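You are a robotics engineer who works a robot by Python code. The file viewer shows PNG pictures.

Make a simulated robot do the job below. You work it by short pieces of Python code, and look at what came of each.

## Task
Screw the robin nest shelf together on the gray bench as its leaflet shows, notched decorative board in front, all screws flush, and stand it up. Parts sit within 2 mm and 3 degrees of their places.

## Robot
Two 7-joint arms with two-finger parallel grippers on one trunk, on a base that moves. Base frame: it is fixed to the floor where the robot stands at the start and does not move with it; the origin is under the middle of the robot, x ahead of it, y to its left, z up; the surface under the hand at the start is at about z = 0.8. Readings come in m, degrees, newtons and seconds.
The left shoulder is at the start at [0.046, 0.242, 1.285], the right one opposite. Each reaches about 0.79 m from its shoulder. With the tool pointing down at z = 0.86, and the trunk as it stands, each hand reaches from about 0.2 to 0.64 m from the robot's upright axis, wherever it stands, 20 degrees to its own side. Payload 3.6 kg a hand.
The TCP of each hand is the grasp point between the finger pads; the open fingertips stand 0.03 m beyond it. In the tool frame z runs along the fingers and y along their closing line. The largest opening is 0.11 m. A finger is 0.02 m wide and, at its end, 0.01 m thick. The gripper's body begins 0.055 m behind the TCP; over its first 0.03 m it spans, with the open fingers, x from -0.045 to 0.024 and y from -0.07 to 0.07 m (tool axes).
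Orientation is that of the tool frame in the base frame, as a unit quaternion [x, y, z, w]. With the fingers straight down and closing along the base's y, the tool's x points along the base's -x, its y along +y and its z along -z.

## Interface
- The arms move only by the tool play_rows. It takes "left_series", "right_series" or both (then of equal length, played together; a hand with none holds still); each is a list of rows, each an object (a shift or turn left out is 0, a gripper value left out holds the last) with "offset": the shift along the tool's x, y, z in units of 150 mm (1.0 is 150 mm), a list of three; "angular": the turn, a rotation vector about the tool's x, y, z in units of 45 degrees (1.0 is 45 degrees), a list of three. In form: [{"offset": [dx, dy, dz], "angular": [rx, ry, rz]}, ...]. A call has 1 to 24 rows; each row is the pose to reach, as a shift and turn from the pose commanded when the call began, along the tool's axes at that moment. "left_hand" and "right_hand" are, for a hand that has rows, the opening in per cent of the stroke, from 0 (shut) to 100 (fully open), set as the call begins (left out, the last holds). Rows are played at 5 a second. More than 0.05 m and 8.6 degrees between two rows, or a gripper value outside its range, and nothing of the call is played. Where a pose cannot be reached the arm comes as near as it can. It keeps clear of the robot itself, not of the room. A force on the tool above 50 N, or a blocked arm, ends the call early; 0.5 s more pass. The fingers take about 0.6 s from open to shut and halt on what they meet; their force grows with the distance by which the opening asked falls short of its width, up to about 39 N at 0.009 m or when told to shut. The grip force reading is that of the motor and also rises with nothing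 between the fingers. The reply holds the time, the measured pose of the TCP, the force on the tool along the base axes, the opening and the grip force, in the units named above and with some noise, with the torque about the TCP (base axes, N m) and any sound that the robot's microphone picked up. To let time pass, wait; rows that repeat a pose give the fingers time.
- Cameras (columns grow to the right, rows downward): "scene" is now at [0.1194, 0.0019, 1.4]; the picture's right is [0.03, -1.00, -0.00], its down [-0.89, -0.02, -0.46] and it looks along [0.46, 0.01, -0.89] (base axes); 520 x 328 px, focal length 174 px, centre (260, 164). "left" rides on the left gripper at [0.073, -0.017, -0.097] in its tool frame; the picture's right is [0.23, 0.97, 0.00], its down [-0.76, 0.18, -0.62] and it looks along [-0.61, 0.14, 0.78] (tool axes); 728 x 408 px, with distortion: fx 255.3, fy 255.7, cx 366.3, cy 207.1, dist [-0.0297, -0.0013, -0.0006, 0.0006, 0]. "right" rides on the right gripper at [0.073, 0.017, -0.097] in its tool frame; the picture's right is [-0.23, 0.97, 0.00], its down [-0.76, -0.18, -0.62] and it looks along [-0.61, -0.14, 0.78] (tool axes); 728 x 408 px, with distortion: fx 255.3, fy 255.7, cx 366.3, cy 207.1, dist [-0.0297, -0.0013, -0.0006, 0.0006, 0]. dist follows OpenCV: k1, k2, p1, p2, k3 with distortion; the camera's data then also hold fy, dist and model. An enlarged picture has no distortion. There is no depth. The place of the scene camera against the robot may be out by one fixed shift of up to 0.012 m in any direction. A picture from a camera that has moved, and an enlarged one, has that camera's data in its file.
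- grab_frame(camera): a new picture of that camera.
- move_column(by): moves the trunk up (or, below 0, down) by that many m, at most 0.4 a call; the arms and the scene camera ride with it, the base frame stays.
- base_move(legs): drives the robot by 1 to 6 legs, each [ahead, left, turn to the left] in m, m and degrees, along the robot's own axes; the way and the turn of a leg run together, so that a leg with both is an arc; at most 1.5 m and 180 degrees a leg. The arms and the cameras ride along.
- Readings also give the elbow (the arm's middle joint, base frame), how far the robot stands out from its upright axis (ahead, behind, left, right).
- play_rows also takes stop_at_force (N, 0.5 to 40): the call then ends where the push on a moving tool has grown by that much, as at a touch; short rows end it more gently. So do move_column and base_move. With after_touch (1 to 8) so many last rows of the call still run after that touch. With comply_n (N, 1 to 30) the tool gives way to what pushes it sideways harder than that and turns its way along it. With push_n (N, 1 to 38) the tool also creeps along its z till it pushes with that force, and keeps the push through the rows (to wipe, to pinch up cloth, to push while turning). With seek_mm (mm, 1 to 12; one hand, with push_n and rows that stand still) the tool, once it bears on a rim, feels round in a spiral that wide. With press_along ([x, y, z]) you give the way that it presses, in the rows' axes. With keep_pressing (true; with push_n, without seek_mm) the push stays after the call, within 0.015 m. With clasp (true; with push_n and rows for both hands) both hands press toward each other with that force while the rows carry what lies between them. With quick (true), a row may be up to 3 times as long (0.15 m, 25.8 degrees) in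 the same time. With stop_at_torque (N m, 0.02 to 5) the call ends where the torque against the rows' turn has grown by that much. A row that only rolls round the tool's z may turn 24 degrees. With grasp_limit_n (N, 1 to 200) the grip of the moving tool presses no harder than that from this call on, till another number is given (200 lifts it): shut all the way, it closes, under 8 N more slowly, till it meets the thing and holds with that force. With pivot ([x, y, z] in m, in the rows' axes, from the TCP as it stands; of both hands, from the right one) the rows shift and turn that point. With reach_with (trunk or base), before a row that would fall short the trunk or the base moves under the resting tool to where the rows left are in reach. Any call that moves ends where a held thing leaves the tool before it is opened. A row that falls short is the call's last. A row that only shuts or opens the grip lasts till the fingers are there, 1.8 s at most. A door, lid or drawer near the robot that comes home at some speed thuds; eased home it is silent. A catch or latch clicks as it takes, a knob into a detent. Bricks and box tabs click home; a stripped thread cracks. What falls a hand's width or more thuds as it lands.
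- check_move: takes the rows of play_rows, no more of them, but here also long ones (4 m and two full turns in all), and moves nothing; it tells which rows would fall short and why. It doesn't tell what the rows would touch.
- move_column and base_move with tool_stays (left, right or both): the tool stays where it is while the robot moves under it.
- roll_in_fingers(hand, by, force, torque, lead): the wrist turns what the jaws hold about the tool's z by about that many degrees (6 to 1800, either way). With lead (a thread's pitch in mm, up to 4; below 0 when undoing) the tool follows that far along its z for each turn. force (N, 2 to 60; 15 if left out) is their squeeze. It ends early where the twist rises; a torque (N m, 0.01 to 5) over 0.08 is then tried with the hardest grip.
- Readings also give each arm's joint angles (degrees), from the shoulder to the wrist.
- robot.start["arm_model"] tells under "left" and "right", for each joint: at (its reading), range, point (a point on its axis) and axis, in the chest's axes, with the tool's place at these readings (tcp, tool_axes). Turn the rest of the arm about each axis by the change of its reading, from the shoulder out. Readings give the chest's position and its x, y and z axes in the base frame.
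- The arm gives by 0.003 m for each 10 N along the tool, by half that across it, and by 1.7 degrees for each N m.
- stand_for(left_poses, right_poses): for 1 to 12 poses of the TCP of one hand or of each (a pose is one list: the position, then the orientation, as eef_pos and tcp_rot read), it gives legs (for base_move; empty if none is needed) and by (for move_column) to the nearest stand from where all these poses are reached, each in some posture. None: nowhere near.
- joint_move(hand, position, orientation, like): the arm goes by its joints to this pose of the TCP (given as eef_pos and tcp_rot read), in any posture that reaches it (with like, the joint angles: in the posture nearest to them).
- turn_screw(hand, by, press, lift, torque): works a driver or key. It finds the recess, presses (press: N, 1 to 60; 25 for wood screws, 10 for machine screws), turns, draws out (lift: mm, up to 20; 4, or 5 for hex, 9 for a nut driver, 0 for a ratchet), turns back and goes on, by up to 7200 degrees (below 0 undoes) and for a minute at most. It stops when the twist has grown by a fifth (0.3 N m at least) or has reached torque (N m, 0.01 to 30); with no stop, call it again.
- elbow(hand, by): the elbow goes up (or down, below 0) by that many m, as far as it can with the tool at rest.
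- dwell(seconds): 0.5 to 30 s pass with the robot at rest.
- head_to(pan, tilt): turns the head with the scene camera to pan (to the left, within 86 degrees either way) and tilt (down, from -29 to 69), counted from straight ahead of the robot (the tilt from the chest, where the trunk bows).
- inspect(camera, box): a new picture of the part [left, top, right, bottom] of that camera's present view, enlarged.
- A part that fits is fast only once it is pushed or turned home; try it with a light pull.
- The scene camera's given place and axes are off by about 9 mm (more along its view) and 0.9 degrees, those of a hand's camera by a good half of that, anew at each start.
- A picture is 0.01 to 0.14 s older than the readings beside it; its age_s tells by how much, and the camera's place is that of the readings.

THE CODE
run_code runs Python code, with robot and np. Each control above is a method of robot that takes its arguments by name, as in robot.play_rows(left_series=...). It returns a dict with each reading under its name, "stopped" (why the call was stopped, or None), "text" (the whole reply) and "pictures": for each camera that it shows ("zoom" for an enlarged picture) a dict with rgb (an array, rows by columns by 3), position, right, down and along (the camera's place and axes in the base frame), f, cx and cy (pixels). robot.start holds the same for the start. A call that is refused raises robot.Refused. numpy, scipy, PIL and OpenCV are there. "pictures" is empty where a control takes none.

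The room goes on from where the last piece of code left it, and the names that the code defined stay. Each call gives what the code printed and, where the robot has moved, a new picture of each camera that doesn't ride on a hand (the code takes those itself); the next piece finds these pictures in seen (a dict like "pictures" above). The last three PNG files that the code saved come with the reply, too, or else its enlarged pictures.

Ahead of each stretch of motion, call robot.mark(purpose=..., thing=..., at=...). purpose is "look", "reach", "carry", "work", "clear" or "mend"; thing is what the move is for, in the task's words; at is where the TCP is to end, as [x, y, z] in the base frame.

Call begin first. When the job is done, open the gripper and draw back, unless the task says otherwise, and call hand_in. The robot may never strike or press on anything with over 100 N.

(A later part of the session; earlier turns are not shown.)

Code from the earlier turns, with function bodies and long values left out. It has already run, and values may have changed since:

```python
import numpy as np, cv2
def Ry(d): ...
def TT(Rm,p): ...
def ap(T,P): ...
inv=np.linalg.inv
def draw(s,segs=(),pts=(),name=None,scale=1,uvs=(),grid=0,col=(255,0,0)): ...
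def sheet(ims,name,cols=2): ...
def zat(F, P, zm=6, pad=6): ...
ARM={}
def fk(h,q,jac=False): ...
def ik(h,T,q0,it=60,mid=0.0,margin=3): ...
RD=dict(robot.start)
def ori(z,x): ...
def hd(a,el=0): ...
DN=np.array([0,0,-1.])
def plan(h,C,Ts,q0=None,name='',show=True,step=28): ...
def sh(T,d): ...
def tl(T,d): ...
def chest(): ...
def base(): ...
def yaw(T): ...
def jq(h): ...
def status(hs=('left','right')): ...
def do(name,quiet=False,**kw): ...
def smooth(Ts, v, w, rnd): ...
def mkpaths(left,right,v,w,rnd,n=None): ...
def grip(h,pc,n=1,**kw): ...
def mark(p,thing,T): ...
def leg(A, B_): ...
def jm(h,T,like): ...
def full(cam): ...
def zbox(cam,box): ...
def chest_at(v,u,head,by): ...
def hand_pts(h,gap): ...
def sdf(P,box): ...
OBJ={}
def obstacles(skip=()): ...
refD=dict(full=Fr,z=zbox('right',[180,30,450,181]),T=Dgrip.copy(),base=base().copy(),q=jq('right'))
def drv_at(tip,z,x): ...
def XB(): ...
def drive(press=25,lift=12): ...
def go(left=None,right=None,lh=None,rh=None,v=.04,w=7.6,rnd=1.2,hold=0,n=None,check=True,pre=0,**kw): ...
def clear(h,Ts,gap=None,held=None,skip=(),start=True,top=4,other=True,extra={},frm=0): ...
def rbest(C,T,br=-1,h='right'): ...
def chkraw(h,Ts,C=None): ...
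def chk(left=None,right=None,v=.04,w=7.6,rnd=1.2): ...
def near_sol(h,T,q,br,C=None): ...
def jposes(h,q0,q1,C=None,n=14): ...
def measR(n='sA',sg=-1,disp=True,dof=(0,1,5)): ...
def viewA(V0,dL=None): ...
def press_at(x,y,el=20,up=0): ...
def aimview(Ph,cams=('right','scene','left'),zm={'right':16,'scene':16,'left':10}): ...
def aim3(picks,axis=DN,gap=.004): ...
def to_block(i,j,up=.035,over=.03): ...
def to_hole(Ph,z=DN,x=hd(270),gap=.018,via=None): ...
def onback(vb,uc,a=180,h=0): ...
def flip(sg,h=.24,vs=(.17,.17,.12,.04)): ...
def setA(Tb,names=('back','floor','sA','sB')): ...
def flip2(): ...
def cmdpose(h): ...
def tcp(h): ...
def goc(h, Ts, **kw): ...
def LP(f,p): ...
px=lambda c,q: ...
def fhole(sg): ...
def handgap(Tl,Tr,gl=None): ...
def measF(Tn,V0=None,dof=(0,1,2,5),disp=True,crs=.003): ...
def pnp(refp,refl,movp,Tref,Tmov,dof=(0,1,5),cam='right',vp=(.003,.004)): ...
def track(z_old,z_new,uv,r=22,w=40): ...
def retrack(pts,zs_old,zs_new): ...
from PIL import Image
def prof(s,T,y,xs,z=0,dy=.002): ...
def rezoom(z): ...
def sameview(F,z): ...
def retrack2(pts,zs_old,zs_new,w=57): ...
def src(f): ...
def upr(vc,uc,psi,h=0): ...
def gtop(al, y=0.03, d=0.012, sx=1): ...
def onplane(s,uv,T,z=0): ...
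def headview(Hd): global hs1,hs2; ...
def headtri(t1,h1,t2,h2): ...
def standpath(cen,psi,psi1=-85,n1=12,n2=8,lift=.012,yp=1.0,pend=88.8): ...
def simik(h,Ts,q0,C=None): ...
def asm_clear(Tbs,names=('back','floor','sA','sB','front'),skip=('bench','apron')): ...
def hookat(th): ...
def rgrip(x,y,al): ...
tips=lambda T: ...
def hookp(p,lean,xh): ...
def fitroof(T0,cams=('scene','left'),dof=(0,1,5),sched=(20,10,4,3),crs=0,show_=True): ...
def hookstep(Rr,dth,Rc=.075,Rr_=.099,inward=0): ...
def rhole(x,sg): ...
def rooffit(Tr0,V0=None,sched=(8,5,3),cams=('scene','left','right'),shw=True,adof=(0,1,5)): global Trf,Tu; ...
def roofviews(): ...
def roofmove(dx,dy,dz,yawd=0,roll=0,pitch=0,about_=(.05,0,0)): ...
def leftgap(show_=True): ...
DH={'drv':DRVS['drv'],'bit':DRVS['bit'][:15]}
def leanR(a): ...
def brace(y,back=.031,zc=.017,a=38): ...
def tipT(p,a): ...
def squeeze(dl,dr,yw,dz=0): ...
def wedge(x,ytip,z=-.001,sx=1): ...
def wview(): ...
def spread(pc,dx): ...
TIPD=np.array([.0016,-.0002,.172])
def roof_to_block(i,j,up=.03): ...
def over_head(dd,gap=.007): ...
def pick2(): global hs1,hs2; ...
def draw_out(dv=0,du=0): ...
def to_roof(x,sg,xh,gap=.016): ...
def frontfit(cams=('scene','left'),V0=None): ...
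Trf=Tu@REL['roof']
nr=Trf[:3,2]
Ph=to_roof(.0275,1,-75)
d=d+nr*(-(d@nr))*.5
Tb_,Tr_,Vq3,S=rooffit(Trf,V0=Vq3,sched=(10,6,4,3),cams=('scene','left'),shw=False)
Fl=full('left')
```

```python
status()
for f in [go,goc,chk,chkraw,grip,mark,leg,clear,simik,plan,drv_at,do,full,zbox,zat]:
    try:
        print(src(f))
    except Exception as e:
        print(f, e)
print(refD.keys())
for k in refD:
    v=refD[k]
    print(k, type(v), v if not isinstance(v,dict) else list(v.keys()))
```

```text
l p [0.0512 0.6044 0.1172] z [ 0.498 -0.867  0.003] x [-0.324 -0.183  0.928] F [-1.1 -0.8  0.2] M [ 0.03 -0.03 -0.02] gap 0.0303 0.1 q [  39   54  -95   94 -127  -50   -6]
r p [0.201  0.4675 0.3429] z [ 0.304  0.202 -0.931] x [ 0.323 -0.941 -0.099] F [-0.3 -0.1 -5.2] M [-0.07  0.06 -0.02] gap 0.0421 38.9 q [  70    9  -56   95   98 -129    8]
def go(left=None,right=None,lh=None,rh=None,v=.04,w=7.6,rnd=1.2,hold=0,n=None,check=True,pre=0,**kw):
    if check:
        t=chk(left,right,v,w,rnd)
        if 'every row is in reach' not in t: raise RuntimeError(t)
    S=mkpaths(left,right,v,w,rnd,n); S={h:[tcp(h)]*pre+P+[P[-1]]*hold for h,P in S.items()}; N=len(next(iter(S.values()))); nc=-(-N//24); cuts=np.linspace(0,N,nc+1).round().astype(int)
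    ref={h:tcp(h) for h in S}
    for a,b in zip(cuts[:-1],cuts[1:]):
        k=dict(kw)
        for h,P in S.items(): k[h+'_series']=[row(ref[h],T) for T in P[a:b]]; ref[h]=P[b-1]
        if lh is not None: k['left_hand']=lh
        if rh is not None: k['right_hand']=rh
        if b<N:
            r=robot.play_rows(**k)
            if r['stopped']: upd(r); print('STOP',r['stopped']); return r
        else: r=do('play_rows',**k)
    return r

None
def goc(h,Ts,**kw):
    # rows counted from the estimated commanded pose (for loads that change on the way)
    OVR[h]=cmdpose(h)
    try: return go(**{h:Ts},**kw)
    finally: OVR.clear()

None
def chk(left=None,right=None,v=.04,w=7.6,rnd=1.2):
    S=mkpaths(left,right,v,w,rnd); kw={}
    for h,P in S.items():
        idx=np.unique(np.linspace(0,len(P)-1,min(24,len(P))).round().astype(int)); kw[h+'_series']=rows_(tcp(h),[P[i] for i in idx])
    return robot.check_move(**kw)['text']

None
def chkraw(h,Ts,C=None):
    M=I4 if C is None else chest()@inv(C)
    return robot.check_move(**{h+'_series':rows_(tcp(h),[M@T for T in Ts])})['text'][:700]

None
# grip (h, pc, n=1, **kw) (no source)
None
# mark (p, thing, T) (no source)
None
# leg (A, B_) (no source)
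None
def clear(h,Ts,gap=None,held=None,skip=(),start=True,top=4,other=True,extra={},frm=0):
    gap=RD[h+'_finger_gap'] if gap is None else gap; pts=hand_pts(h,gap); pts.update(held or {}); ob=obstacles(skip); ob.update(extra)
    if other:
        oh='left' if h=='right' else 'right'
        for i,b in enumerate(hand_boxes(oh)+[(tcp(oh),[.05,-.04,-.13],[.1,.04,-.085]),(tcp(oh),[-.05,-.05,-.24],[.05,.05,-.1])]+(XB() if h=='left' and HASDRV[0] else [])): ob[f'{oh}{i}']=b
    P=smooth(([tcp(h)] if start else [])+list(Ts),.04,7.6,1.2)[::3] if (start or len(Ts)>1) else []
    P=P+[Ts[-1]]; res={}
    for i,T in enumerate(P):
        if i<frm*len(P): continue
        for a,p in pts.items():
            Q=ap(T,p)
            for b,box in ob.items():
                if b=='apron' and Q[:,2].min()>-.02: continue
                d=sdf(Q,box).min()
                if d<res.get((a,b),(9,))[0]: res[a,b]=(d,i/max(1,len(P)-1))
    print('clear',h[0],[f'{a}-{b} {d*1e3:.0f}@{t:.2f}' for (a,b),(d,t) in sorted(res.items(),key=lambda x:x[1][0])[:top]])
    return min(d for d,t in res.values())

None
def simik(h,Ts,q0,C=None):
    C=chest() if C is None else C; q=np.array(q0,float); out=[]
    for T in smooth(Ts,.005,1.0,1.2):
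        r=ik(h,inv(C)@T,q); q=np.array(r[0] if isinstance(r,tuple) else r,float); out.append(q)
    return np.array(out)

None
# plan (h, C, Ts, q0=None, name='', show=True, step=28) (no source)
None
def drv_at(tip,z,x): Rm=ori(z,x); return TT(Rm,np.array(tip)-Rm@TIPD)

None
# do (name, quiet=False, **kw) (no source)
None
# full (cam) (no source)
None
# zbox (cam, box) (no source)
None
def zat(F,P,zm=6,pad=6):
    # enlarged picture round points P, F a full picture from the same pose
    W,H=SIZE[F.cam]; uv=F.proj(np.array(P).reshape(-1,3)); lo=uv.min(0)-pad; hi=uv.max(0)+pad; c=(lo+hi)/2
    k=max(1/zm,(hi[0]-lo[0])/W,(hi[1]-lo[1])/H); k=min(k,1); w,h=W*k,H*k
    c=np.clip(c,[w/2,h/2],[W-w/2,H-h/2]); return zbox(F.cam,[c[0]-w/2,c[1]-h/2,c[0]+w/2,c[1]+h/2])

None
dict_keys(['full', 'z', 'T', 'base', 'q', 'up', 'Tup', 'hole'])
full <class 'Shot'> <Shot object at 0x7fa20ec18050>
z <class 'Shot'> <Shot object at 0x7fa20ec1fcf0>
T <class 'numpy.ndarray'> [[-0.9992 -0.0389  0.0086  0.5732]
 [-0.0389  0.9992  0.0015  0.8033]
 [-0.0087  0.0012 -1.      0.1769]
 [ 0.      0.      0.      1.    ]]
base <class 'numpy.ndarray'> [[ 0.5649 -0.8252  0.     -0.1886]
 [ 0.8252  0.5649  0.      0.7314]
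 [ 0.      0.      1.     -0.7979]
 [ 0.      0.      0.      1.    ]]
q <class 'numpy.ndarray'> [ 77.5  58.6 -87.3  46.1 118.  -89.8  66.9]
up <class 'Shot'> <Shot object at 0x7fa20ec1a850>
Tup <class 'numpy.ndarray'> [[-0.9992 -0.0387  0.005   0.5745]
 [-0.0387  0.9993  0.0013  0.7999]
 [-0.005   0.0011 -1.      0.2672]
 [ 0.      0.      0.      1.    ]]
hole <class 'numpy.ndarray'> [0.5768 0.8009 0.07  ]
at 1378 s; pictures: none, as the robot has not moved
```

```python
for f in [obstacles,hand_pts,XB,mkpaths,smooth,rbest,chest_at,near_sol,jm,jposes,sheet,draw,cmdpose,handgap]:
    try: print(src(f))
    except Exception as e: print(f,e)
print(list(OBJ.keys()))
print(DH.keys(), {k:np.array(v).shape for k,v in DH.items()})
print(base(), chest())
S=full('scene'); L=full('left'); R_=full('right')
from PIL import Image
import inspect
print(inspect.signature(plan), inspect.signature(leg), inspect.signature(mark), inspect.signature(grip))
```

```text
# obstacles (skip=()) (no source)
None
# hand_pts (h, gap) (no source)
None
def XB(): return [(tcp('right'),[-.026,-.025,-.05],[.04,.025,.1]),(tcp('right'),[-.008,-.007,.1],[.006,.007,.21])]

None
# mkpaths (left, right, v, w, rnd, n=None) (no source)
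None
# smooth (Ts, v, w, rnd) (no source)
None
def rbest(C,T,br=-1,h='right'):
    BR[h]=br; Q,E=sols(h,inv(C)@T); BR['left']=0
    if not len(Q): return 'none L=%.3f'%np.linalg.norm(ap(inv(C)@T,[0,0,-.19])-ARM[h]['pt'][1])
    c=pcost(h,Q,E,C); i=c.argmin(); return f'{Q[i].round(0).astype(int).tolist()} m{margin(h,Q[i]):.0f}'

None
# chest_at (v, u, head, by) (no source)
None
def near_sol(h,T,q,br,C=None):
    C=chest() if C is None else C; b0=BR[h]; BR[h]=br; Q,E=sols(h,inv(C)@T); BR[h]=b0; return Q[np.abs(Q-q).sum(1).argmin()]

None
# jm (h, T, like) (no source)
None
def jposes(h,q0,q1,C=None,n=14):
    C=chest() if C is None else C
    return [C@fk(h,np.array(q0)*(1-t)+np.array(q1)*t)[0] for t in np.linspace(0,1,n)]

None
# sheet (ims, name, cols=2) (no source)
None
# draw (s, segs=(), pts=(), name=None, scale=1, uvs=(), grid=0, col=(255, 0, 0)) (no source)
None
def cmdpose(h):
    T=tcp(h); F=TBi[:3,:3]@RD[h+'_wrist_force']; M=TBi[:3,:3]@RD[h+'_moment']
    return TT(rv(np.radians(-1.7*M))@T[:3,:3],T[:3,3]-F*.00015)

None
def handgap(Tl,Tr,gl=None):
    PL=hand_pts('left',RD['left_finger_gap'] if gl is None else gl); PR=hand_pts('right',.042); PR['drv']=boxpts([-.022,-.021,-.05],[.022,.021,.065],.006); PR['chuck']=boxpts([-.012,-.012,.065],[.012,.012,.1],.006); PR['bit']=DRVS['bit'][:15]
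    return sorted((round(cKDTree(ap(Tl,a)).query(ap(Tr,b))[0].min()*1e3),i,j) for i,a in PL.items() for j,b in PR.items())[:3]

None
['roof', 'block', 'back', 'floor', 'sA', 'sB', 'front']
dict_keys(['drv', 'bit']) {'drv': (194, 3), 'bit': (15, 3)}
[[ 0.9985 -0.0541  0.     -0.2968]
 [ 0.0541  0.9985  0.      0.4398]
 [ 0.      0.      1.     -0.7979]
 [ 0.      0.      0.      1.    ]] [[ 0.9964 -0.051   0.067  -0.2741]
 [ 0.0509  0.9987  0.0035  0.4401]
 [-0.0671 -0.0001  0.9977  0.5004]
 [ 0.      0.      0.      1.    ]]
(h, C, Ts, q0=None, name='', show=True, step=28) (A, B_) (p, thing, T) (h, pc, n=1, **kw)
at 1378 s; pictures: none, as the robot has not moved
```

```python
def sv(s,name,scale=1):
    im=Image.fromarray(s.rgb) if hasattr(s,'rgb') else None
    im=im.resize((int(im.width*scale),int(im.height*scale)),Image.LANCZOS); im.save(name)
print([a for a in dir(S) if not a.startswith('__')])
sv(S,'s.png',2); sv(refD['full'],'reff.png',1.5); sv(refD['up'],'refup.png',1)
ob=obstacles()
for k,b in ob.items(): print(k, b[0][:3,3].round(3), np.round(b[1],3), np.round(b[2],3))
```

```text
['R', 'Rw', 'cam', 'cx', 'cy', 'dist', 'f', 'fy', 'hit', 'norm', 'pose', 'proj', 'ray', 'rd', 'rgb', 'st', 't', 'tw']
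bench [0. 0. 0.] [ 0.    0.   -0.03] [0.64  1.135 0.   ]
apron [0. 0. 0.] [ 0.02  0.   -0.1 ] [0.64  1.135 0.   ]
bench2 [0. 0. 0.] [ 0.   -1.   -0.03] [0.64 0.   0.  ]
wall [0. 0. 0.] [ 0.655 -1.    -1.   ] [1 2 1]
rack [0. 0. 0.] [ 0.03 -0.33  0.  ] [ 0.2  -0.03  0.19]
leaflet [0.314 0.    0.   ] [0.    0.554 0.   ] [0.004 0.976 0.304]
leaflet2 [0. 0. 0.] [0.45  0.554 0.   ] [0.508 0.976 0.15 ]
stand [0. 0. 0.] [0.548 0.666 0.   ] [0.618 0.87  0.07 ]
roof [0.238 0.587 0.178] [ 0.    -0.093  0.   ] [0.14  0.093 0.017]
block [0.267 0.057 0.   ] [0. 0. 0.] [0.06  0.18  0.034]
back [0.238 0.587 0.   ] [ 0.    -0.093  0.   ] [0.285 0.093 0.017]
floor [0.087 0.501 0.   ] [ 0.    -0.092  0.   ] [0.173 0.092 0.017]
sA [0.192 0.667 0.018] [0 0 0] [0.122 0.095 0.017]
sA1 [0.192 0.667 0.178] [-0.04   0.016  0.   ] [0.    0.102 0.017]
sA2 [0.192 0.667 0.018] [0 0 0] [0.156 0.012 0.017]
sB [0.274 0.522 0.018] [0 0 0] [0.122 0.095 0.017]
sB1 [0.274 0.522 0.178] [-0.04   0.016  0.   ] [0.    0.102 0.017]
sB2 [0.274 0.522 0.018] [0 0 0] [0.156 0.012 0.017]
front [0.086 0.502 0.   ] [ 0.    -0.099  0.   ] [0.103 0.099 0.017]
at 1378 s; pictures: s.png, reff.png, refup.png
```

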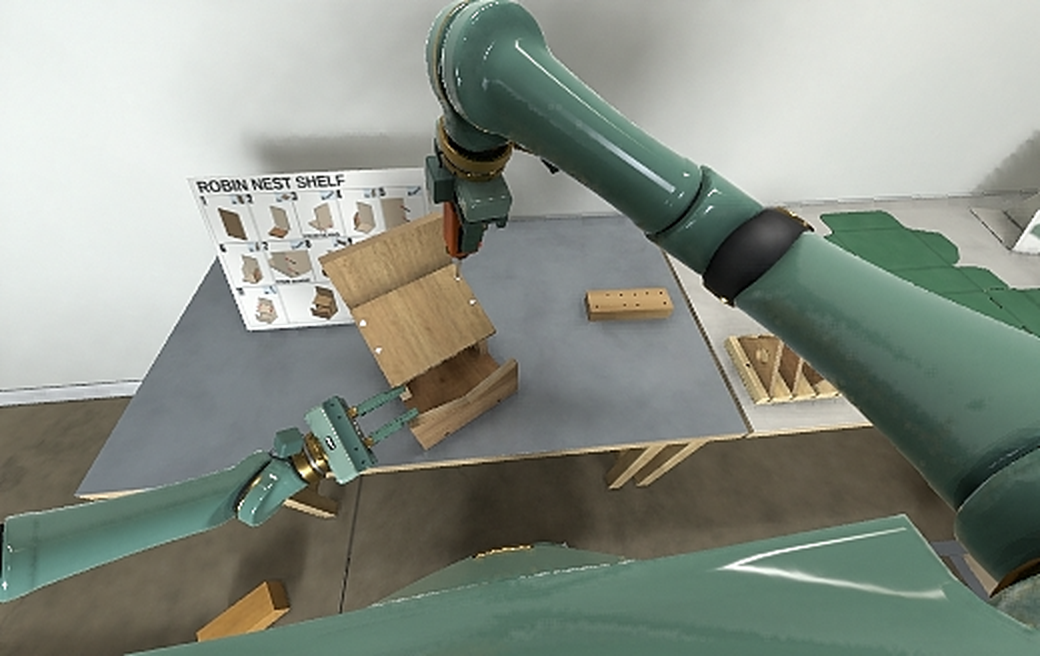

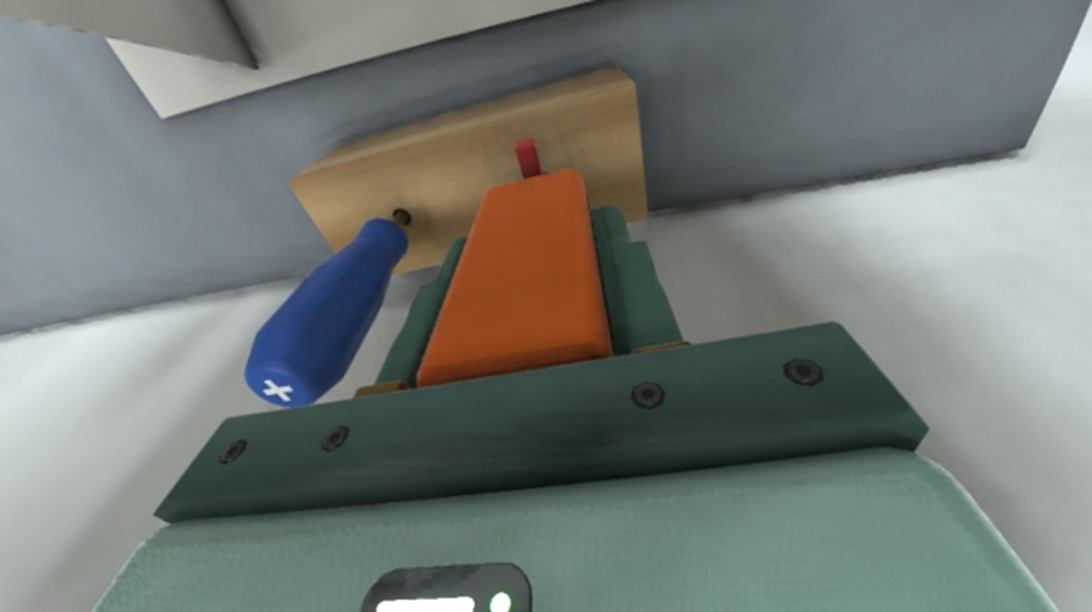

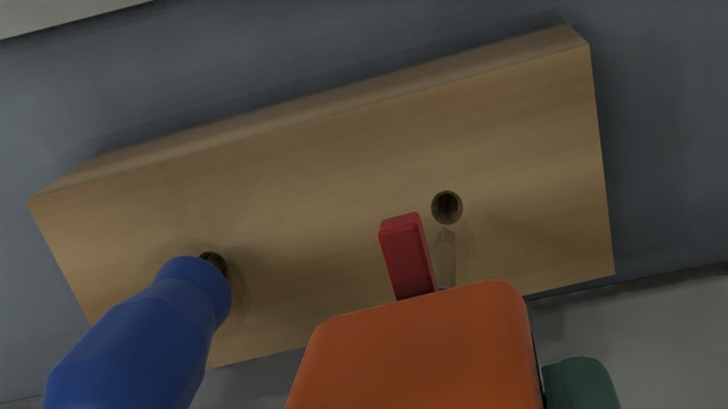

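```python
print([ (j['range']) for j in robot.start['arm_model']['right']['joints']] if 'joints' in robot.start['arm_model']['right'] else robot.start['arm_model']['right'].keys())
Tr=tcp('right'); Tl=tcp('left')
B0=base(); B1=refD['base']; print(leg(B0,B1))
def arc(B0,lg,t):
    a=np.radians(lg[2])*t; x,y=lg[0]*t,lg[1]*t
    if abs(a)>1e-6: x,y=(np.sin(a)*x-(1-np.cos(a))*y)/a,((1-np.cos(a))*x+np.sin(a)*y)/a
    M=np.eye(4); M[:2,:2]=[[np.cos(a),-np.sin(a)],[np.sin(a),np.cos(a)]]; M[:2,3]=x,y
    return B0@M
lg=leg(B0,B1); print(arc(B0,lg,1)[:2].round(3))
Crel=inv(B0)@chest()
def ikq(h,C,T,q):
    r=ik(h,inv(C)@T,q); q=np.array(r[0] if isinstance(r,tuple) else r,float); Tq=C@fk(h,q)[0]
    return q,np.linalg.norm(Tq[:3,3]-T[:3,3])
for p,xh in [((0.24,0.46,0.49),270),((0.25,0.42,0.49),250),((0.28,0.42,0.48),240),((0.27,0.36,0.48),240)]:
    P=TT(ori(DN,hd(xh)),p)
    Q=simik('right',[Tr,tl(Tr,[0,0,-.02]),P],jq('right')); q=Q[-1]
    print(p,xh,'lift',q.round(0),Q.min(0).round(0),Q.max(0).round(0))
    for t in np.linspace(0,1,41)[1:]:
        q,e=ikq('right',arc(B0,lg,t)@Crel,P,q)
        if round(t*40)%10==0: print('   ',round(t,2),q.round(0),round(e*1e3,1))
```

```text
dict_keys(['at', 'range', 'point', 'axis', 'slides', 'tcp', 'tool_axes'])
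[0.2457, 0.2083, 52.5]
[[ 0.565 -0.825  0.    -0.189]
 [ 0.825  0.565  0.     0.731]]
(0.24, 0.46, 0.49) 270 lift [ 105.   -4.  -68.   45.  144. -148.   23.] [  70.   -4.  -68.   45.   98. -148.    8.] [ 105.   10.  -56.   96.  144. -128.   23.]
    0.25 [ 108.   35.  -77.   93.  160. -143.   44.] 0.0
    0.5 [ 161.   63. -133.  119.  161. -116.   25.] 0.0
    0.75 [ 45. 144. -30. 133. 161. -96. -12.] 8.2
    1.0 [  84.  144.  -56.  127.  161. -137.    5.] 63.7
(0.25, 0.42, 0.49) 250 lift [ 106.    3.  -73.   50.  146. -145.   40.] [  70.    3.  -73.   50.   98. -145.    8.] [ 106.   10.  -56.   96.  146. -128.   40.]
    0.25 [ 110.   41.  -80.   95.  160. -141.   58.] 0.0
    0.5 [ 167.   69. -139.  119.  161. -123.   44.] 4.0
    0.75 [  51.  144.  -37.  129.  161. -102.    4.] 4.5
    1.0 [  87.  144.  -58.  119.  161. -143.   20.] 68.6
(0.28, 0.42, 0.48) 240 lift [ 105.   -4.  -67.   33.  135. -145.   38.] [  70.   -4.  -67.   33.   98. -145.    8.] [ 105.   10.  -56.   96.  135. -128.   39.]
    0.25 [ 106.   39.  -77.   88.  157. -144.   65.] 0.0
    0.5 [ 148.   72. -120.  114.  161. -131.   58.] 0.0
    0.75 [  58.  129.  -37.  124.  161. -118.   29.] 0.0
    1.0 [  86.  144.  -59.  115.  161. -143.   27.] 40.3
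(0.27, 0.36, 0.48) 240 lift [ 105.   11.  -73.   53.  145. -145.   44.] [  70.    9.  -73.   53.   98. -145.    8.] [ 105.   14.  -56.   96.  145. -128.   44.]
    0.25 [ 109.   49.  -80.   95.  159. -143.   61.] 0.0
    0.5 [ 167.   81. -137.  117.  161. -137.   56.] 14.2
    0.75 [  67.  136.  -47.  121.  161. -122.   19.] 0.0
    1.0 [  89.  144.  -61.  104.  161. -152.   20.] 59.7
at 1378 s; pictures: none, as the robot has not moved
```

```python
Tr=tcp('right'); Tl=tcp('left')
Pend=TT(ori(DN,hd(195)),(0.49,0.85,0.49))
Prel=inv(B1)@Pend; Pride=B0@Prel; print(Pride.round(3), yaw(Pride) if callable(yaw) else '')
def dz(T,d):
    T=T.copy(); T[:3,3]+=T[:3,2]*d; return T
W1=dz(Tr,-.025)
W2=TT(ori([0.2,0.1,-0.97],hd(265)),(0.19,0.42,0.40))
W3=TT(ori(DN,hd(205)),(0.2,0.22,0.47))
RP=[W1,W2,W3,Pride]
Q=simik('right',[Tr]+RP,jq('right')); print(Q[::max(1,len(Q)//10)].round(0)); print(Q[-1].round(0))
clear('right',RP,held=DH,top=6,frm=0.08)
LP=[dz(Tl,-.05),dz(Tl,-.10)]
Ql=simik('left',[Tl]+LP,jq('left')); print(Ql[-1].round(0))
clear('left',LP,gap=.01,top=5,other=False)
print(chk(left=LP,right=RP))
# ride
ob=obstacles()
for t in np.linspace(0,1,11):
    Bt=arc(B0,lg,t); T=Bt@Prel; TL=Bt@inv(B0)@LP[-1]
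    pr=hand_pts('right',.042); pr.update(DH); pl=hand_pts('left',.01)
    dr=min((sdf(ap(T,p),b).min(),a,k) for a,p in pr.items() for k,b in ob.items() if k!='apron')
    dl=min((sdf(ap(TL,p),b).min(),a,k) for a,p in pl.items() for k,b in ob.items() if k!='apron')
    print(round(t,1),Bt[:2,3].round(3),T[:3,3].round(3),round(dr[0]*1e3),dr[1:],TL[:3,3].round(3),round(dl[0]*1e3),dl[1:])
print({k:v for k,v in RD.items() if 'out' in k or 'elbow' in k or 'extent' in k or 'stand' in k})
```

```text
[[-0.793  0.609  0.     0.21 ]
 [ 0.609  0.793  0.    -0.026]
 [ 0.     0.    -1.     0.49 ]
 [ 0.     0.     0.     1.   ]] 142.5
[[  70.    9.  -56.   95.   98. -128.    8.]
 [  79.   13.  -60.   96.  112. -133.   24.]
 [  87.   18.  -65.   95.  124. -133.   39.]
 [  93.   25.  -69.   96.  132. -133.   51.]
 [  98.   32.  -73.   95.  139. -133.   61.]
 [ 104.   38.  -78.   92.  146. -134.   70.]
 [ 110.   43.  -84.   88.  153. -136.   78.]
 [ 113.   49.  -88.   87.  153. -137.   85.]
 [ 116.   54.  -91.   82.  154. -138.   92.]
 [ 118.   58.  -94.   75.  153. -140.   98.]
 [ 120.   59.  -97.   65.  151. -142.  102.]]
[ 120.   59.  -97.   65.  151. -142.  102.]
clear r ['bit-roof 38@0.09', 'bit-back 53@0.09', 'bit-sB1 55@0.09', 'bit-sB2 59@0.09', 'drv-back 73@0.09', 'bit-sB 76@0.09']
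[  35.   65.  -98.   93. -128.  -65.    2.]
clear l ['fing-front 4@0.00', 'fing-roof 10@0.00', 'fing-sA 36@0.00', 'fing-sA1 43@0.00', 'body-bench 54@0.00']
every row is in reach
0.0 [-0.297  0.44 ] [ 0.21  -0.026  0.49 ] 130 ('bit', 'rack') [0.001 0.691 0.117] 73 ('body', 'bench')
0.1 [-0.274  0.463] [0.273 0.045 0.49 ] 167 ('bit', 'rack') [-0.001  0.741  0.117] 76 ('body', 'bench')
0.2 [-0.254  0.488] [0.329 0.122 0.49 ] 238 ('bit', 'rack') [-0.007  0.79   0.117] 80 ('body', 'bench')
0.3 [-0.237  0.515] [0.378 0.204 0.49 ] 214 ('body', 'wall') [-0.018  0.838  0.117] 88 ('body', 'bench')
0.4 [-0.221  0.543] [0.419 0.29  0.49 ] 176 ('body', 'wall') [-0.033  0.885  0.117] 98 ('body', 'bench')
0.5 [-0.209  0.573] [0.452 0.379 0.49 ] 147 ('body', 'wall') [-0.052  0.93   0.117] 107 ('fing', 'bench')
0.6 [-0.199  0.604] [0.477 0.471 0.49 ] 101 ('bit', 'leaflet') [-0.076  0.974  0.117] 116 ('fing', 'bench')
0.7 [-0.192  0.635] [0.493 0.565 0.49 ] 64 ('bit', 'leaflet') [-0.103  1.015  0.117] 130 ('fing', 'bench')
0.8 [-0.188  0.667] [0.501 0.66  0.49 ] 67 ('bit', 'leaflet') [-0.134  1.053  0.117] 150 ('fing', 'bench')
0.9 [-0.187  0.699] [0.5   0.755 0.49 ] 67 ('bit', 'leaflet') [-0.169  1.089  0.117] 175 ('fing', 'bench')
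1.0 [-0.189  0.731] [0.49 0.85 0.49] 62 ('bit', 'leaflet') [-0.207  1.121  0.117] 205 ('fing', 'bench')
{'left_elbow': [0.1869, 0.5811, 1.1257], 'right_elbow': [0.2625, -0.1818, 1.1897], 'stands out': [0.54, 0.307, 0.547, 0.336], "left joints allow a turn about the tool's z of": [190.0, -180.0], "right joints allow a turn about the tool's z of": [160.0, -200.0], 'left hand out of reach, approached as far as the arm can': 'row 9 (row 9: joint 6 at its end (1 is at the shoulder); short by 0.009 m and 0.0 degrees)'}
at 1378 s; pictures: scene
```

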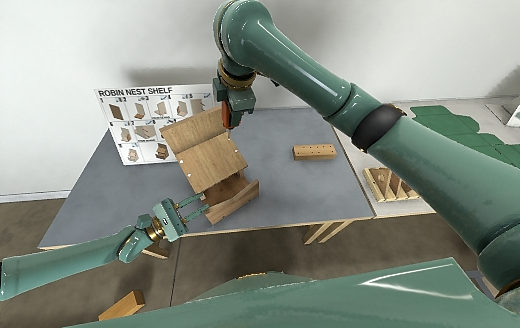

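```python
mark('clear','robin nest shelf',Pride)
r=go(left=LP,right=RP,lh=9,pre=2,v=.035,w=7.6)
status()
print(r['stopped'], r['text'][-400:])
S=full('scene'); sv(S,'s.png',2)
```

```text
l p [0.002  0.6892 0.1172] z [ 0.497 -0.868  0.003] x [-0.323 -0.182  0.929] F [ 0.2  1.  -0.2] M [-0.02 -0.01  0.  ] gap 0.0104 0.1 q [  35   66  -97   94 -128  -65    3]
r p [ 0.2112 -0.0268  0.4921] z [ 0.001  0.003 -1.   ] x [-0.796  0.606  0.001] F [ 0.   0.4 -2.4] M [0.01 0.   0.02] gap 0.0421 38.5 q [ 122   58 -100   64  152 -141  101]
None turn about the tool's z of: [190.0, -170.0]
right joints allow a turn about the tool's z of: [90.0, -290.0]
trunk travel left (down, up): [-0.411, 0.352]
robot x, y, heading: [-0.0323, 0.1316, -7.5]
stands out: [0.543, 0.307, 0.579, 0.563]
chest position: [-0.0093, 0.1273, 1.2964]
chest axes: [[0.9888, -0.1332, -0.0678], [0.1336, 0.991, 0.0], [0.0671, -0.0091, 0.9977]]
head pan, tilt: [-8.0, 55.0]
at 1383 s; pictures: scene, s.png
```

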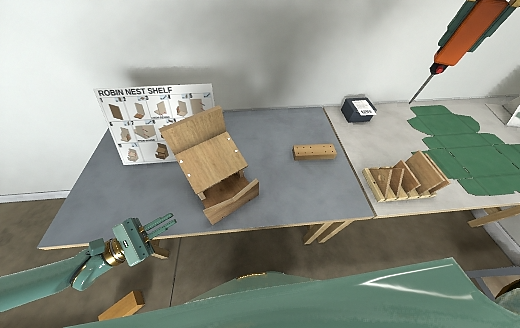

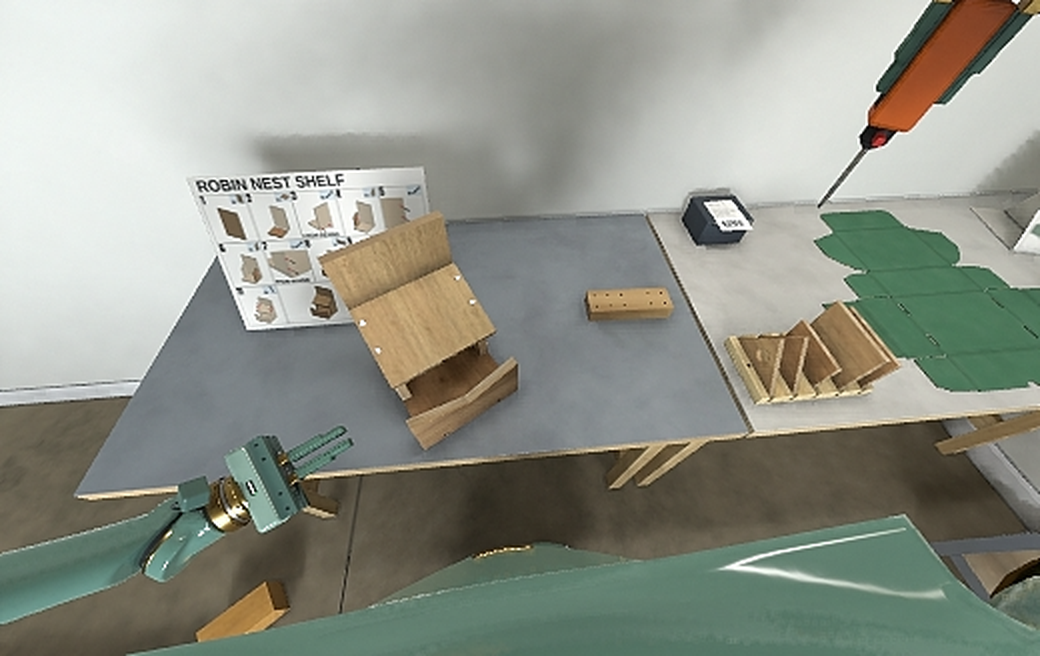

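```python
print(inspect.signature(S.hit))
for uv in [(98,320),(137,290),(144,303),(125,318)]:
    try: print(uv, np.round(S.hit(uv,-0.798+0.02),3))
    except Exception as e: print(e); break
Z=zbox('scene',[140,95,290,235]); sv(Z,'z.png',2)
L=full('left'); sv(L,'l.png',1.5)
```

```text
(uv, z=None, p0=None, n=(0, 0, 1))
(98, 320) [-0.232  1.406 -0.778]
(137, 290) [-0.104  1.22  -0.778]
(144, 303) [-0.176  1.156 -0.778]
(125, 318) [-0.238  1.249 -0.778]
at 1383 s; pictures: z.png, l.png
```

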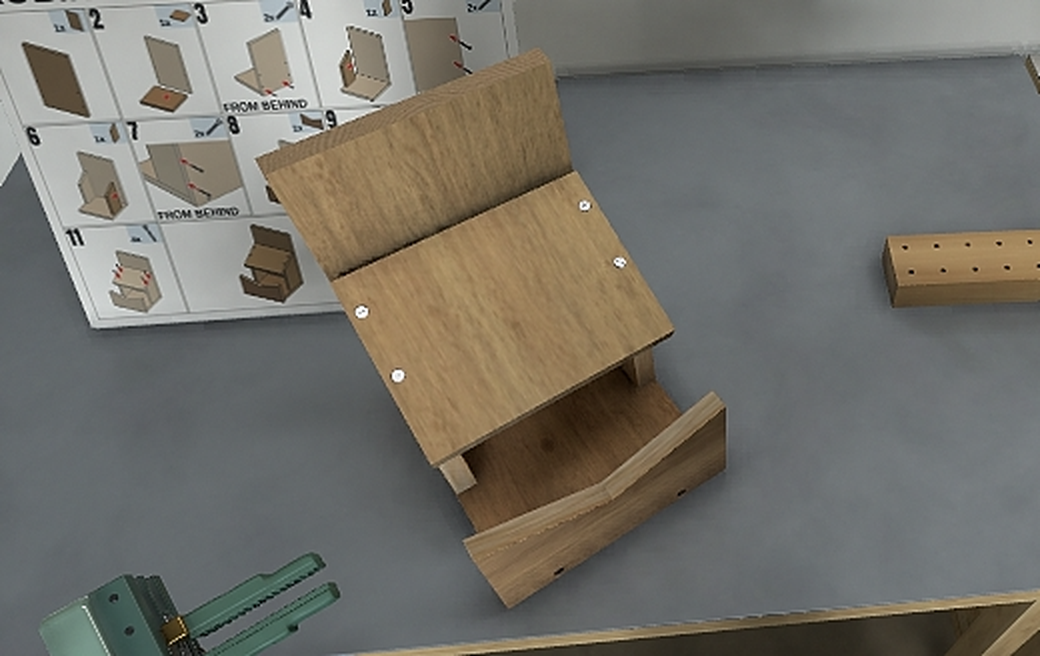

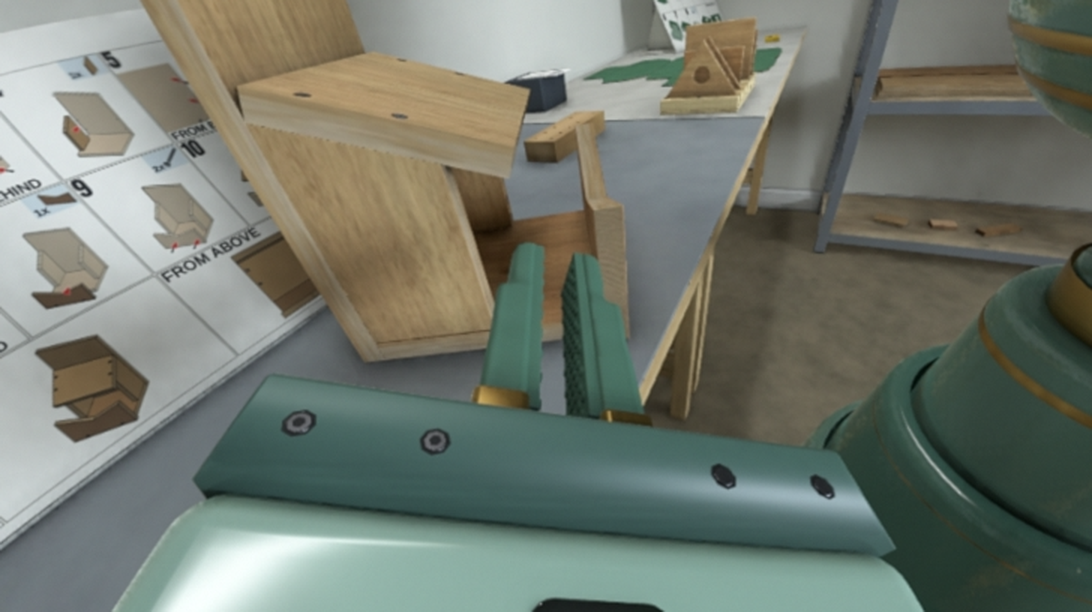

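```python
mark('carry','electric driver',Pend)
r=do('base_move',legs=[leg(base(),B1)])
print(r['stopped']); print(base().round(3)); status()
R_=full('right'); sv(R_,'r.png',1.5)
```

```text
None
[[ 0.542 -0.841  0.    -0.196]
 [ 0.841  0.542  0.     0.728]
 [ 0.     0.     1.    -0.798]
 [ 0.     0.     0.     1.   ]]
l p [-0.2257  1.1198  0.118 ] z [ 0.994 -0.105  0.002] x [-0.041 -0.369  0.928] F [ 0.8  0.  -0.6] M [ 0.   -0.01  0.  ] gap 0.0104 0.1 q [  35   66  -97   94 -128  -65    3]
r p [0.4785 0.8686 0.4922] z [-0.001  0.003 -1.   ] x [-0.957 -0.29   0.   ] F [-0.1 -0.5 -3.2] M [0.   0.   0.02] gap 0.0421 39.2 q [ 122   58 -100   65  152 -141  101]
at 1386 s; pictures: scene, r.png
```

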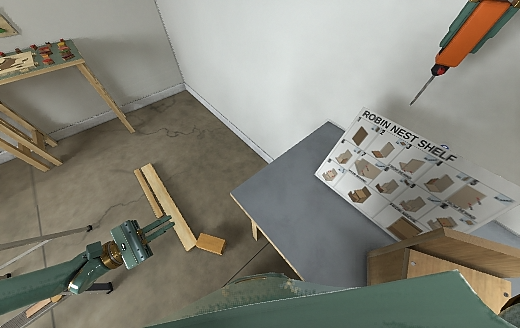

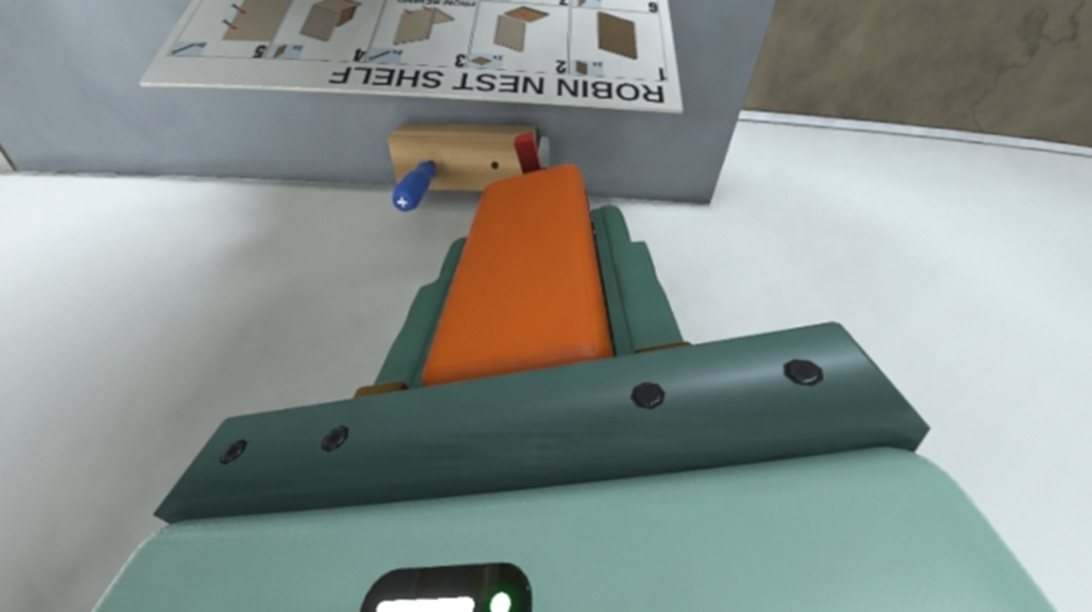

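```python
Tr=tcp('right'); H=refD['hole']
# driver axis in tool: about 1 deg toward +x; tilt the tool so that the driver hangs upright
Rg=ori(DN,hd(182.3))@Ry(-0.8)[:3,:3]
print((Rg@np.array([np.sin(np.radians(.8)),0,np.cos(np.radians(.8))])).round(4))
def drvpose(h,dv=0,du=0): return TT(Rg,np.array([H[0]+dv,H[1]+du,h])-Rg@TIPD)
Th=drvpose(0.092); print(Th.round(4))
P=[TT(ori(DN,hd(188)),(0.55,0.82,0.465)),drvpose(0.20),Th]
Q=simik('right',[Tr]+P+[drvpose(0.003)],jq('right')); print(Q[::max(1,len(Q)//8)].round(0)); print(Q[-1].round(0))
clear('right',P,held=DH,top=6)
print(chk(right=P+[drvpose(0.003)]))
print(np.linalg.norm(ap(inv(chest())@drvpose(0.003),[0,0,-.19])-ARM['right']['pt'][1]))
f=fk('right',Q[-1]); print(len(f)); 
try: print(ap(chest(),f[1]).round(3))
except Exception as e: print(e,[np.shape(x) for x in f])
```

```text
[ 0. -0. -1.]
[[-0.9991 -0.0401  0.014   0.576 ]
 [-0.0401  0.9992  0.0006  0.8011]
 [-0.014   0.     -0.9999  0.264 ]
 [ 0.      0.      0.      1.    ]]
[[ 122.   58. -100.   64.  152. -141.  101.]
 [ 119.   59.  -98.   57.  147. -140.   96.]
 [ 116.   58.  -96.   47.  141. -137.   89.]
 [ 110.   61.  -95.   48.  135. -127.   84.]
 [ 104.   63.  -95.   48.  130. -118.   80.]
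 [  98.   64.  -95.   50.  127. -110.   76.]
 [  92.   64.  -95.   49.  124. -101.   72.]
 [  86.   62.  -95.   47.  123.  -93.   67.]
 [  80.   58.  -95.   41.  123.  -86.   61.]]
[ 79.  58. -95.  40. 123. -86.  61.]
clear r ['bit-stand 24@0.96', 'wrist-wall 27@0.77', 'body-wall 32@0.77', 'drv-wall 55@0.77', 'bit-leaflet 60@0.04', 'fing-wall 65@0.77']
every row is in reach
0.5835759420196556
2
[[-0.027  0.671  0.497]
 [ 0.03   0.634  0.497]
 [ 0.123  0.631  0.484]
 [ 0.339  0.652  0.446]
 [ 0.427  0.685  0.423]
 [ 0.573  0.801  0.365]
 [ 0.574  0.801  0.31 ]]
at 1386 s; pictures: scene
```

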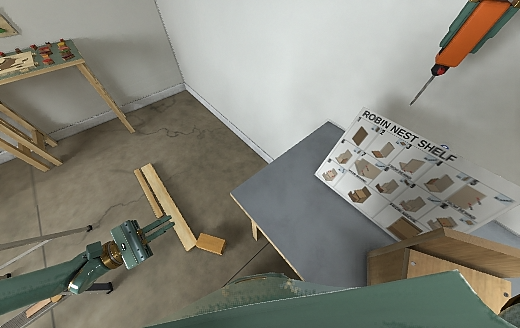

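```python
mark('carry','electric driver',drvpose(0.005))
r=go(right=P,v=.03,w=6)
print(r['stopped']); status()
Zs=zbox('right',[230,30,450,153])
Tn=tcp('right'); tip=ap(Tn,TIPD); print('tip',tip.round(4))
print('hole proj',Zs.proj(np.array([H])),'tip proj',Zs.proj(np.array([tip])), 'tip below',Zs.proj(np.array([[tip[0],tip[1],.07]])))
print('ref hole proj',refD['up'].proj(np.array([H])))
sv(Zs,'z.png',1.5)
```

```text
None
l p [-0.2255  1.1201  0.1177] z [ 0.994 -0.105  0.002] x [-0.041 -0.368  0.929] F [-1.4 -0.4 -0.4] M [-0.01  0.01 -0.04] gap 0.0104 0.0 q [  35   66  -97   94 -128  -65    3]
r p [0.5764 0.8007 0.2633] z [ 0.015  0.001 -1.   ] x [-0.999 -0.037 -0.015] F [ 0.6  0.  -3.4] M [0.02 0.01 0.02] gap 0.0421 39.0 q [  89   64  -92   49  123 -100   72]
tip [0.5773 0.8007 0.0913]
hole proj [[443.3122 197.5276]] tip proj [[441.8007 217.9446]] tip below [[442.8326 199.3082]]
ref hole proj [[448.2761 205.3224]]
at 1390 s; pictures: scene, z.png
```

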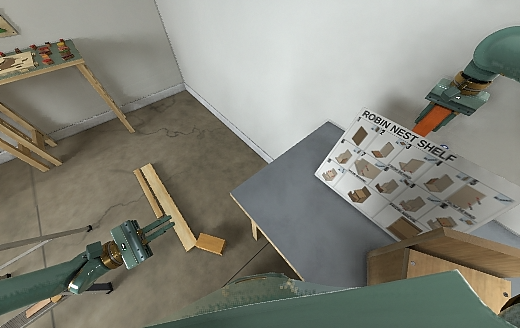

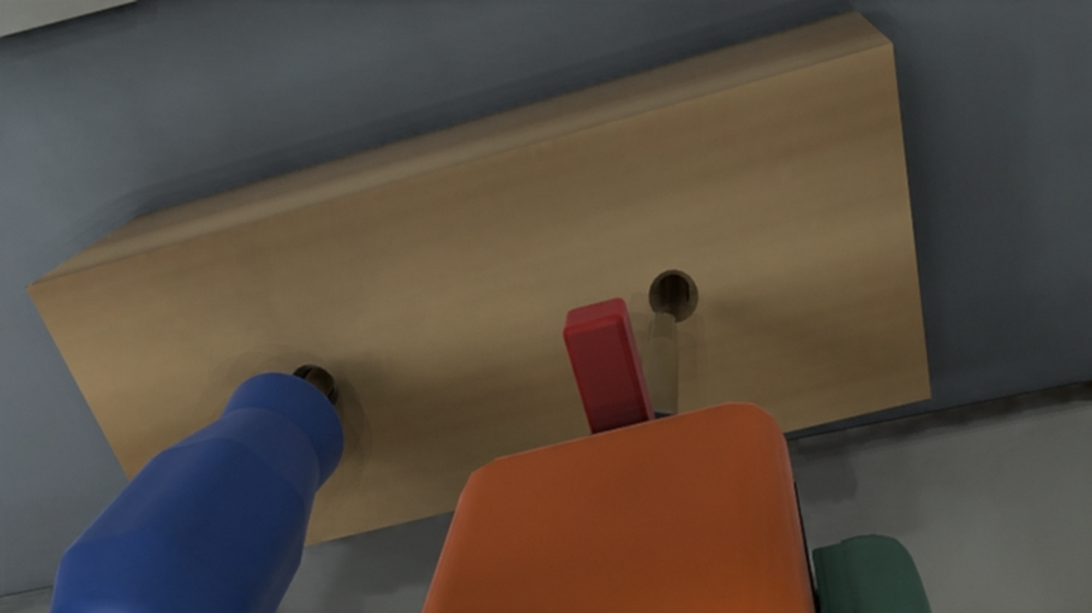

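```python
Z2=zbox('right',[335,70,395,104]); sv(Z2,'z2.png',1.5)
Tn=tcp('right')
hole_now=Zs.hit((449,196.7),0.07); print('hole',np.round(hole_now,4))
tipn=Zs.hit((442,208.7),p0=ap(Tn,[0,0,.172]),n=Tn[:3,2]); print('tip',np.round(tipn,4),'tool',ap(inv(Tn),tipn).round(4))
Tu_=refD['Tup']; hr=refD['up'].hit((447,207),0.07); tr=refD['up'].hit((446,229),p0=ap(Tu_,[0,0,.172]),n=Tu_[:3,2]); print('ref hole',np.round(hr,4),'tip',np.round(tr,4),ap(inv(Tu_),tr).round(4))
hp=hand_pts('right',.042); print({k:(v.min(0).round(3).tolist(),v.max(0).round(3).tolist()) for k,v in hp.items()})
for a in (0.8,1.6,2.5):
    Rg_=ori(DN,hd(182.3))@Ry(-a)[:3,:3]; tipT=ap(inv(Tn),tipn); T=TT(Rg_,np.array([hole_now[0],hole_now[1],0.005])-Rg_@tipT)
    print(a,T[:3,3].round(4)); clear('right',[T],start=False,top=4)
clear('right',[refD['T']],start=False,top=4)
```

```text
hole [0.5769 0.8028 0.07  ]
tip [0.5747 0.8013 0.0913] tool [0.0042 0.0005 0.172 ]
ref hole [0.5772 0.8004 0.07  ] tip [0.5774 0.8004 0.0952] [-0.002   0.0002  0.172 ]
{'fing': ([-0.012, -0.037, -0.055], [0.012, 0.037, 0.03]), 'body': ([-0.045, -0.058, -0.11], [0.026, 0.058, -0.055]), 'cam': ([0.055, 0.002, -0.13], [0.098, 0.036, -0.087]), 'wrist': ([-0.055, -0.055, -0.21], [0.055, 0.055, -0.12])}
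0.8 [0.5787 0.8024 0.177 ]
clear r ['cam-leaflet 8@0.00', 'wrist-wall 24@0.00', 'body-wall 30@0.00', 'fing-leaflet2 60@0.00']
1.6 [0.5763 0.8023 0.1771]
clear r ['cam-leaflet 4@0.00', 'wrist-wall 29@0.00', 'body-wall 33@0.00', 'fing-leaflet2 58@0.00']
2.5 [0.5736 0.8022 0.177 ]
clear r ['cam-leaflet 0@0.00', 'wrist-wall 35@0.00', 'body-wall 37@0.00', 'fing-leaflet2 56@0.00']
clear r ['cam-leaflet 4@0.00', 'wrist-wall 29@0.00', 'body-wall 35@0.00', 'fing-leaflet2 54@0.00']
at 1390 s; pictures: z2.png
```

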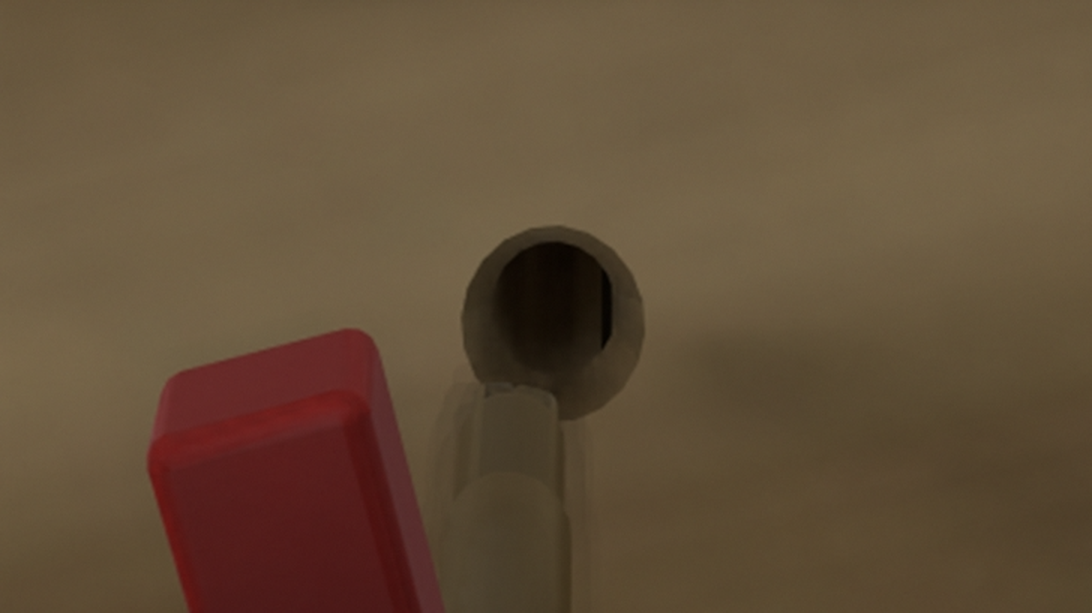

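```python
tipT=ap(inv(Tn),tipn); Rg=ori(DN,hd(182.3))@Ry(-1.3)[:3,:3]
def drvpose(h,dv=0,du=0): return TT(Rg,np.array([hole_now[0]+dv,hole_now[1]+du,h])-Rg@tipT)
mark('carry','electric driver',drvpose(0.005))
r=go(right=[drvpose(0.080),drvpose(0.06),drvpose(-0.001)],v=.005,w=2,rnd=0.5,stop_at_force=6)
print(r['stopped']); status()
print('tip',ap(tcp('right'),tipT).round(4))
R_=full('right'); sv(R_,'r.png',1.5)
```

```text
[play_rows] t=1394.5 STOP: stopped in row 21 (right hand): the force on the tool changed by as much as was asked; the commanded pose now lies on the row's line, as far along as the tool got stopped in row 21 (right hand): the force on the tool changed by as much as was asked; the commanded pose now lies on the row's line, as far along as the tool got
stopped in row 21 (right hand): the force on the tool changed by as much as was asked; the commanded pose now lies on the row's line, as far along as the tool got
l p [-0.2259  1.1199  0.1177] z [ 0.994 -0.105  0.003] x [-0.041 -0.368  0.929] F [-0.1  0.5 -0.5] M [ 0.   -0.01 -0.03] gap 0.0104 0.1 q [  35   66  -97   93 -128  -65    3]
r p [0.5777 0.8027 0.179 ] z [ 0.025 -0.001 -1.   ] x [-0.999 -0.047 -0.025] F [ 1.  -0.7 -2.3] M [-0.14 -0.03  0.01] gap 0.0421 39.0 q [ 79  58 -93  41 121 -86  62]
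tip [0.5778 0.8028 0.007 ]
at 1395 s; pictures: scene, r.png
```

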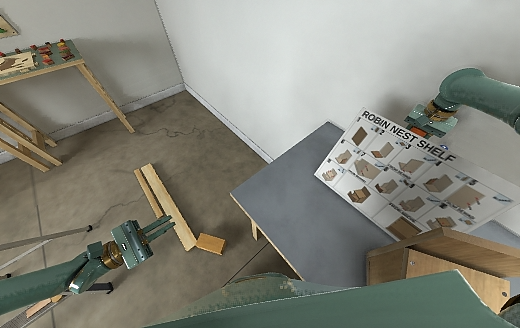

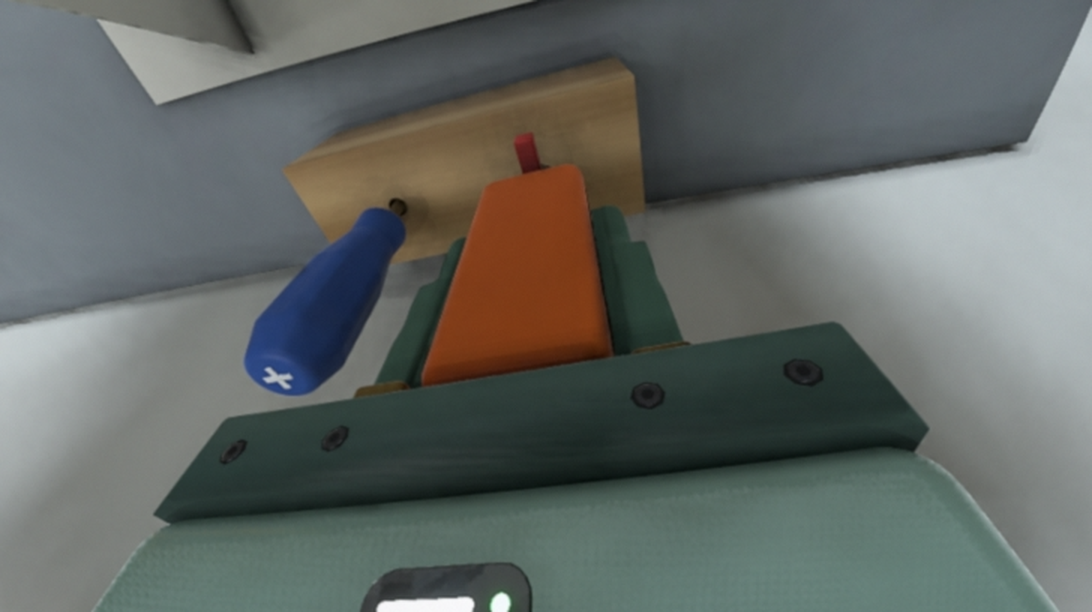

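```python
Ts=tcp('right')
UPP=[TT(Ts[:3,:3],Ts[:3,3]+[0,0,.11]),TT(ori(DN,hd(186)),(0.55,0.81,0.37)),TT(ori(DN,hd(195)),(0.42,0.88,0.40))]
clear('right',UPP,gap=.07,top=5); print(chk(right=UPP))
mark('clear','electric driver',UPP[-1])
r=grip('right',64,n=2); status()
R_=full('right'); sv(R_,'r.png',1.5)
```

```text
clear r ['cam-leaflet 6@0.00', 'wrist-wall 27@0.13', 'body-wall 31@0.13', 'fing-leaflet2 58@0.00', 'fing-wall 63@0.13']
every row is in reach
l p [-0.2258  1.1201  0.1177] z [ 0.994 -0.105  0.002] x [-0.041 -0.369  0.929] F [-1.   0.  -0.4] M [ 0.01  0.02 -0.02] gap 0.0104 0.0 q [  35   66  -97   93 -128  -65    3]
r p [0.5773 0.8019 0.1782] z [ 0.023 -0.002 -1.   ] x [-0.999 -0.046 -0.023] F [ 0.1  0.1 -0.4] M [ 0.02 -0.01  0.01] gap 0.0705 0.0 q [ 78  58 -93  40 121 -86  61]
at 1396 s; pictures: scene, r.png
```

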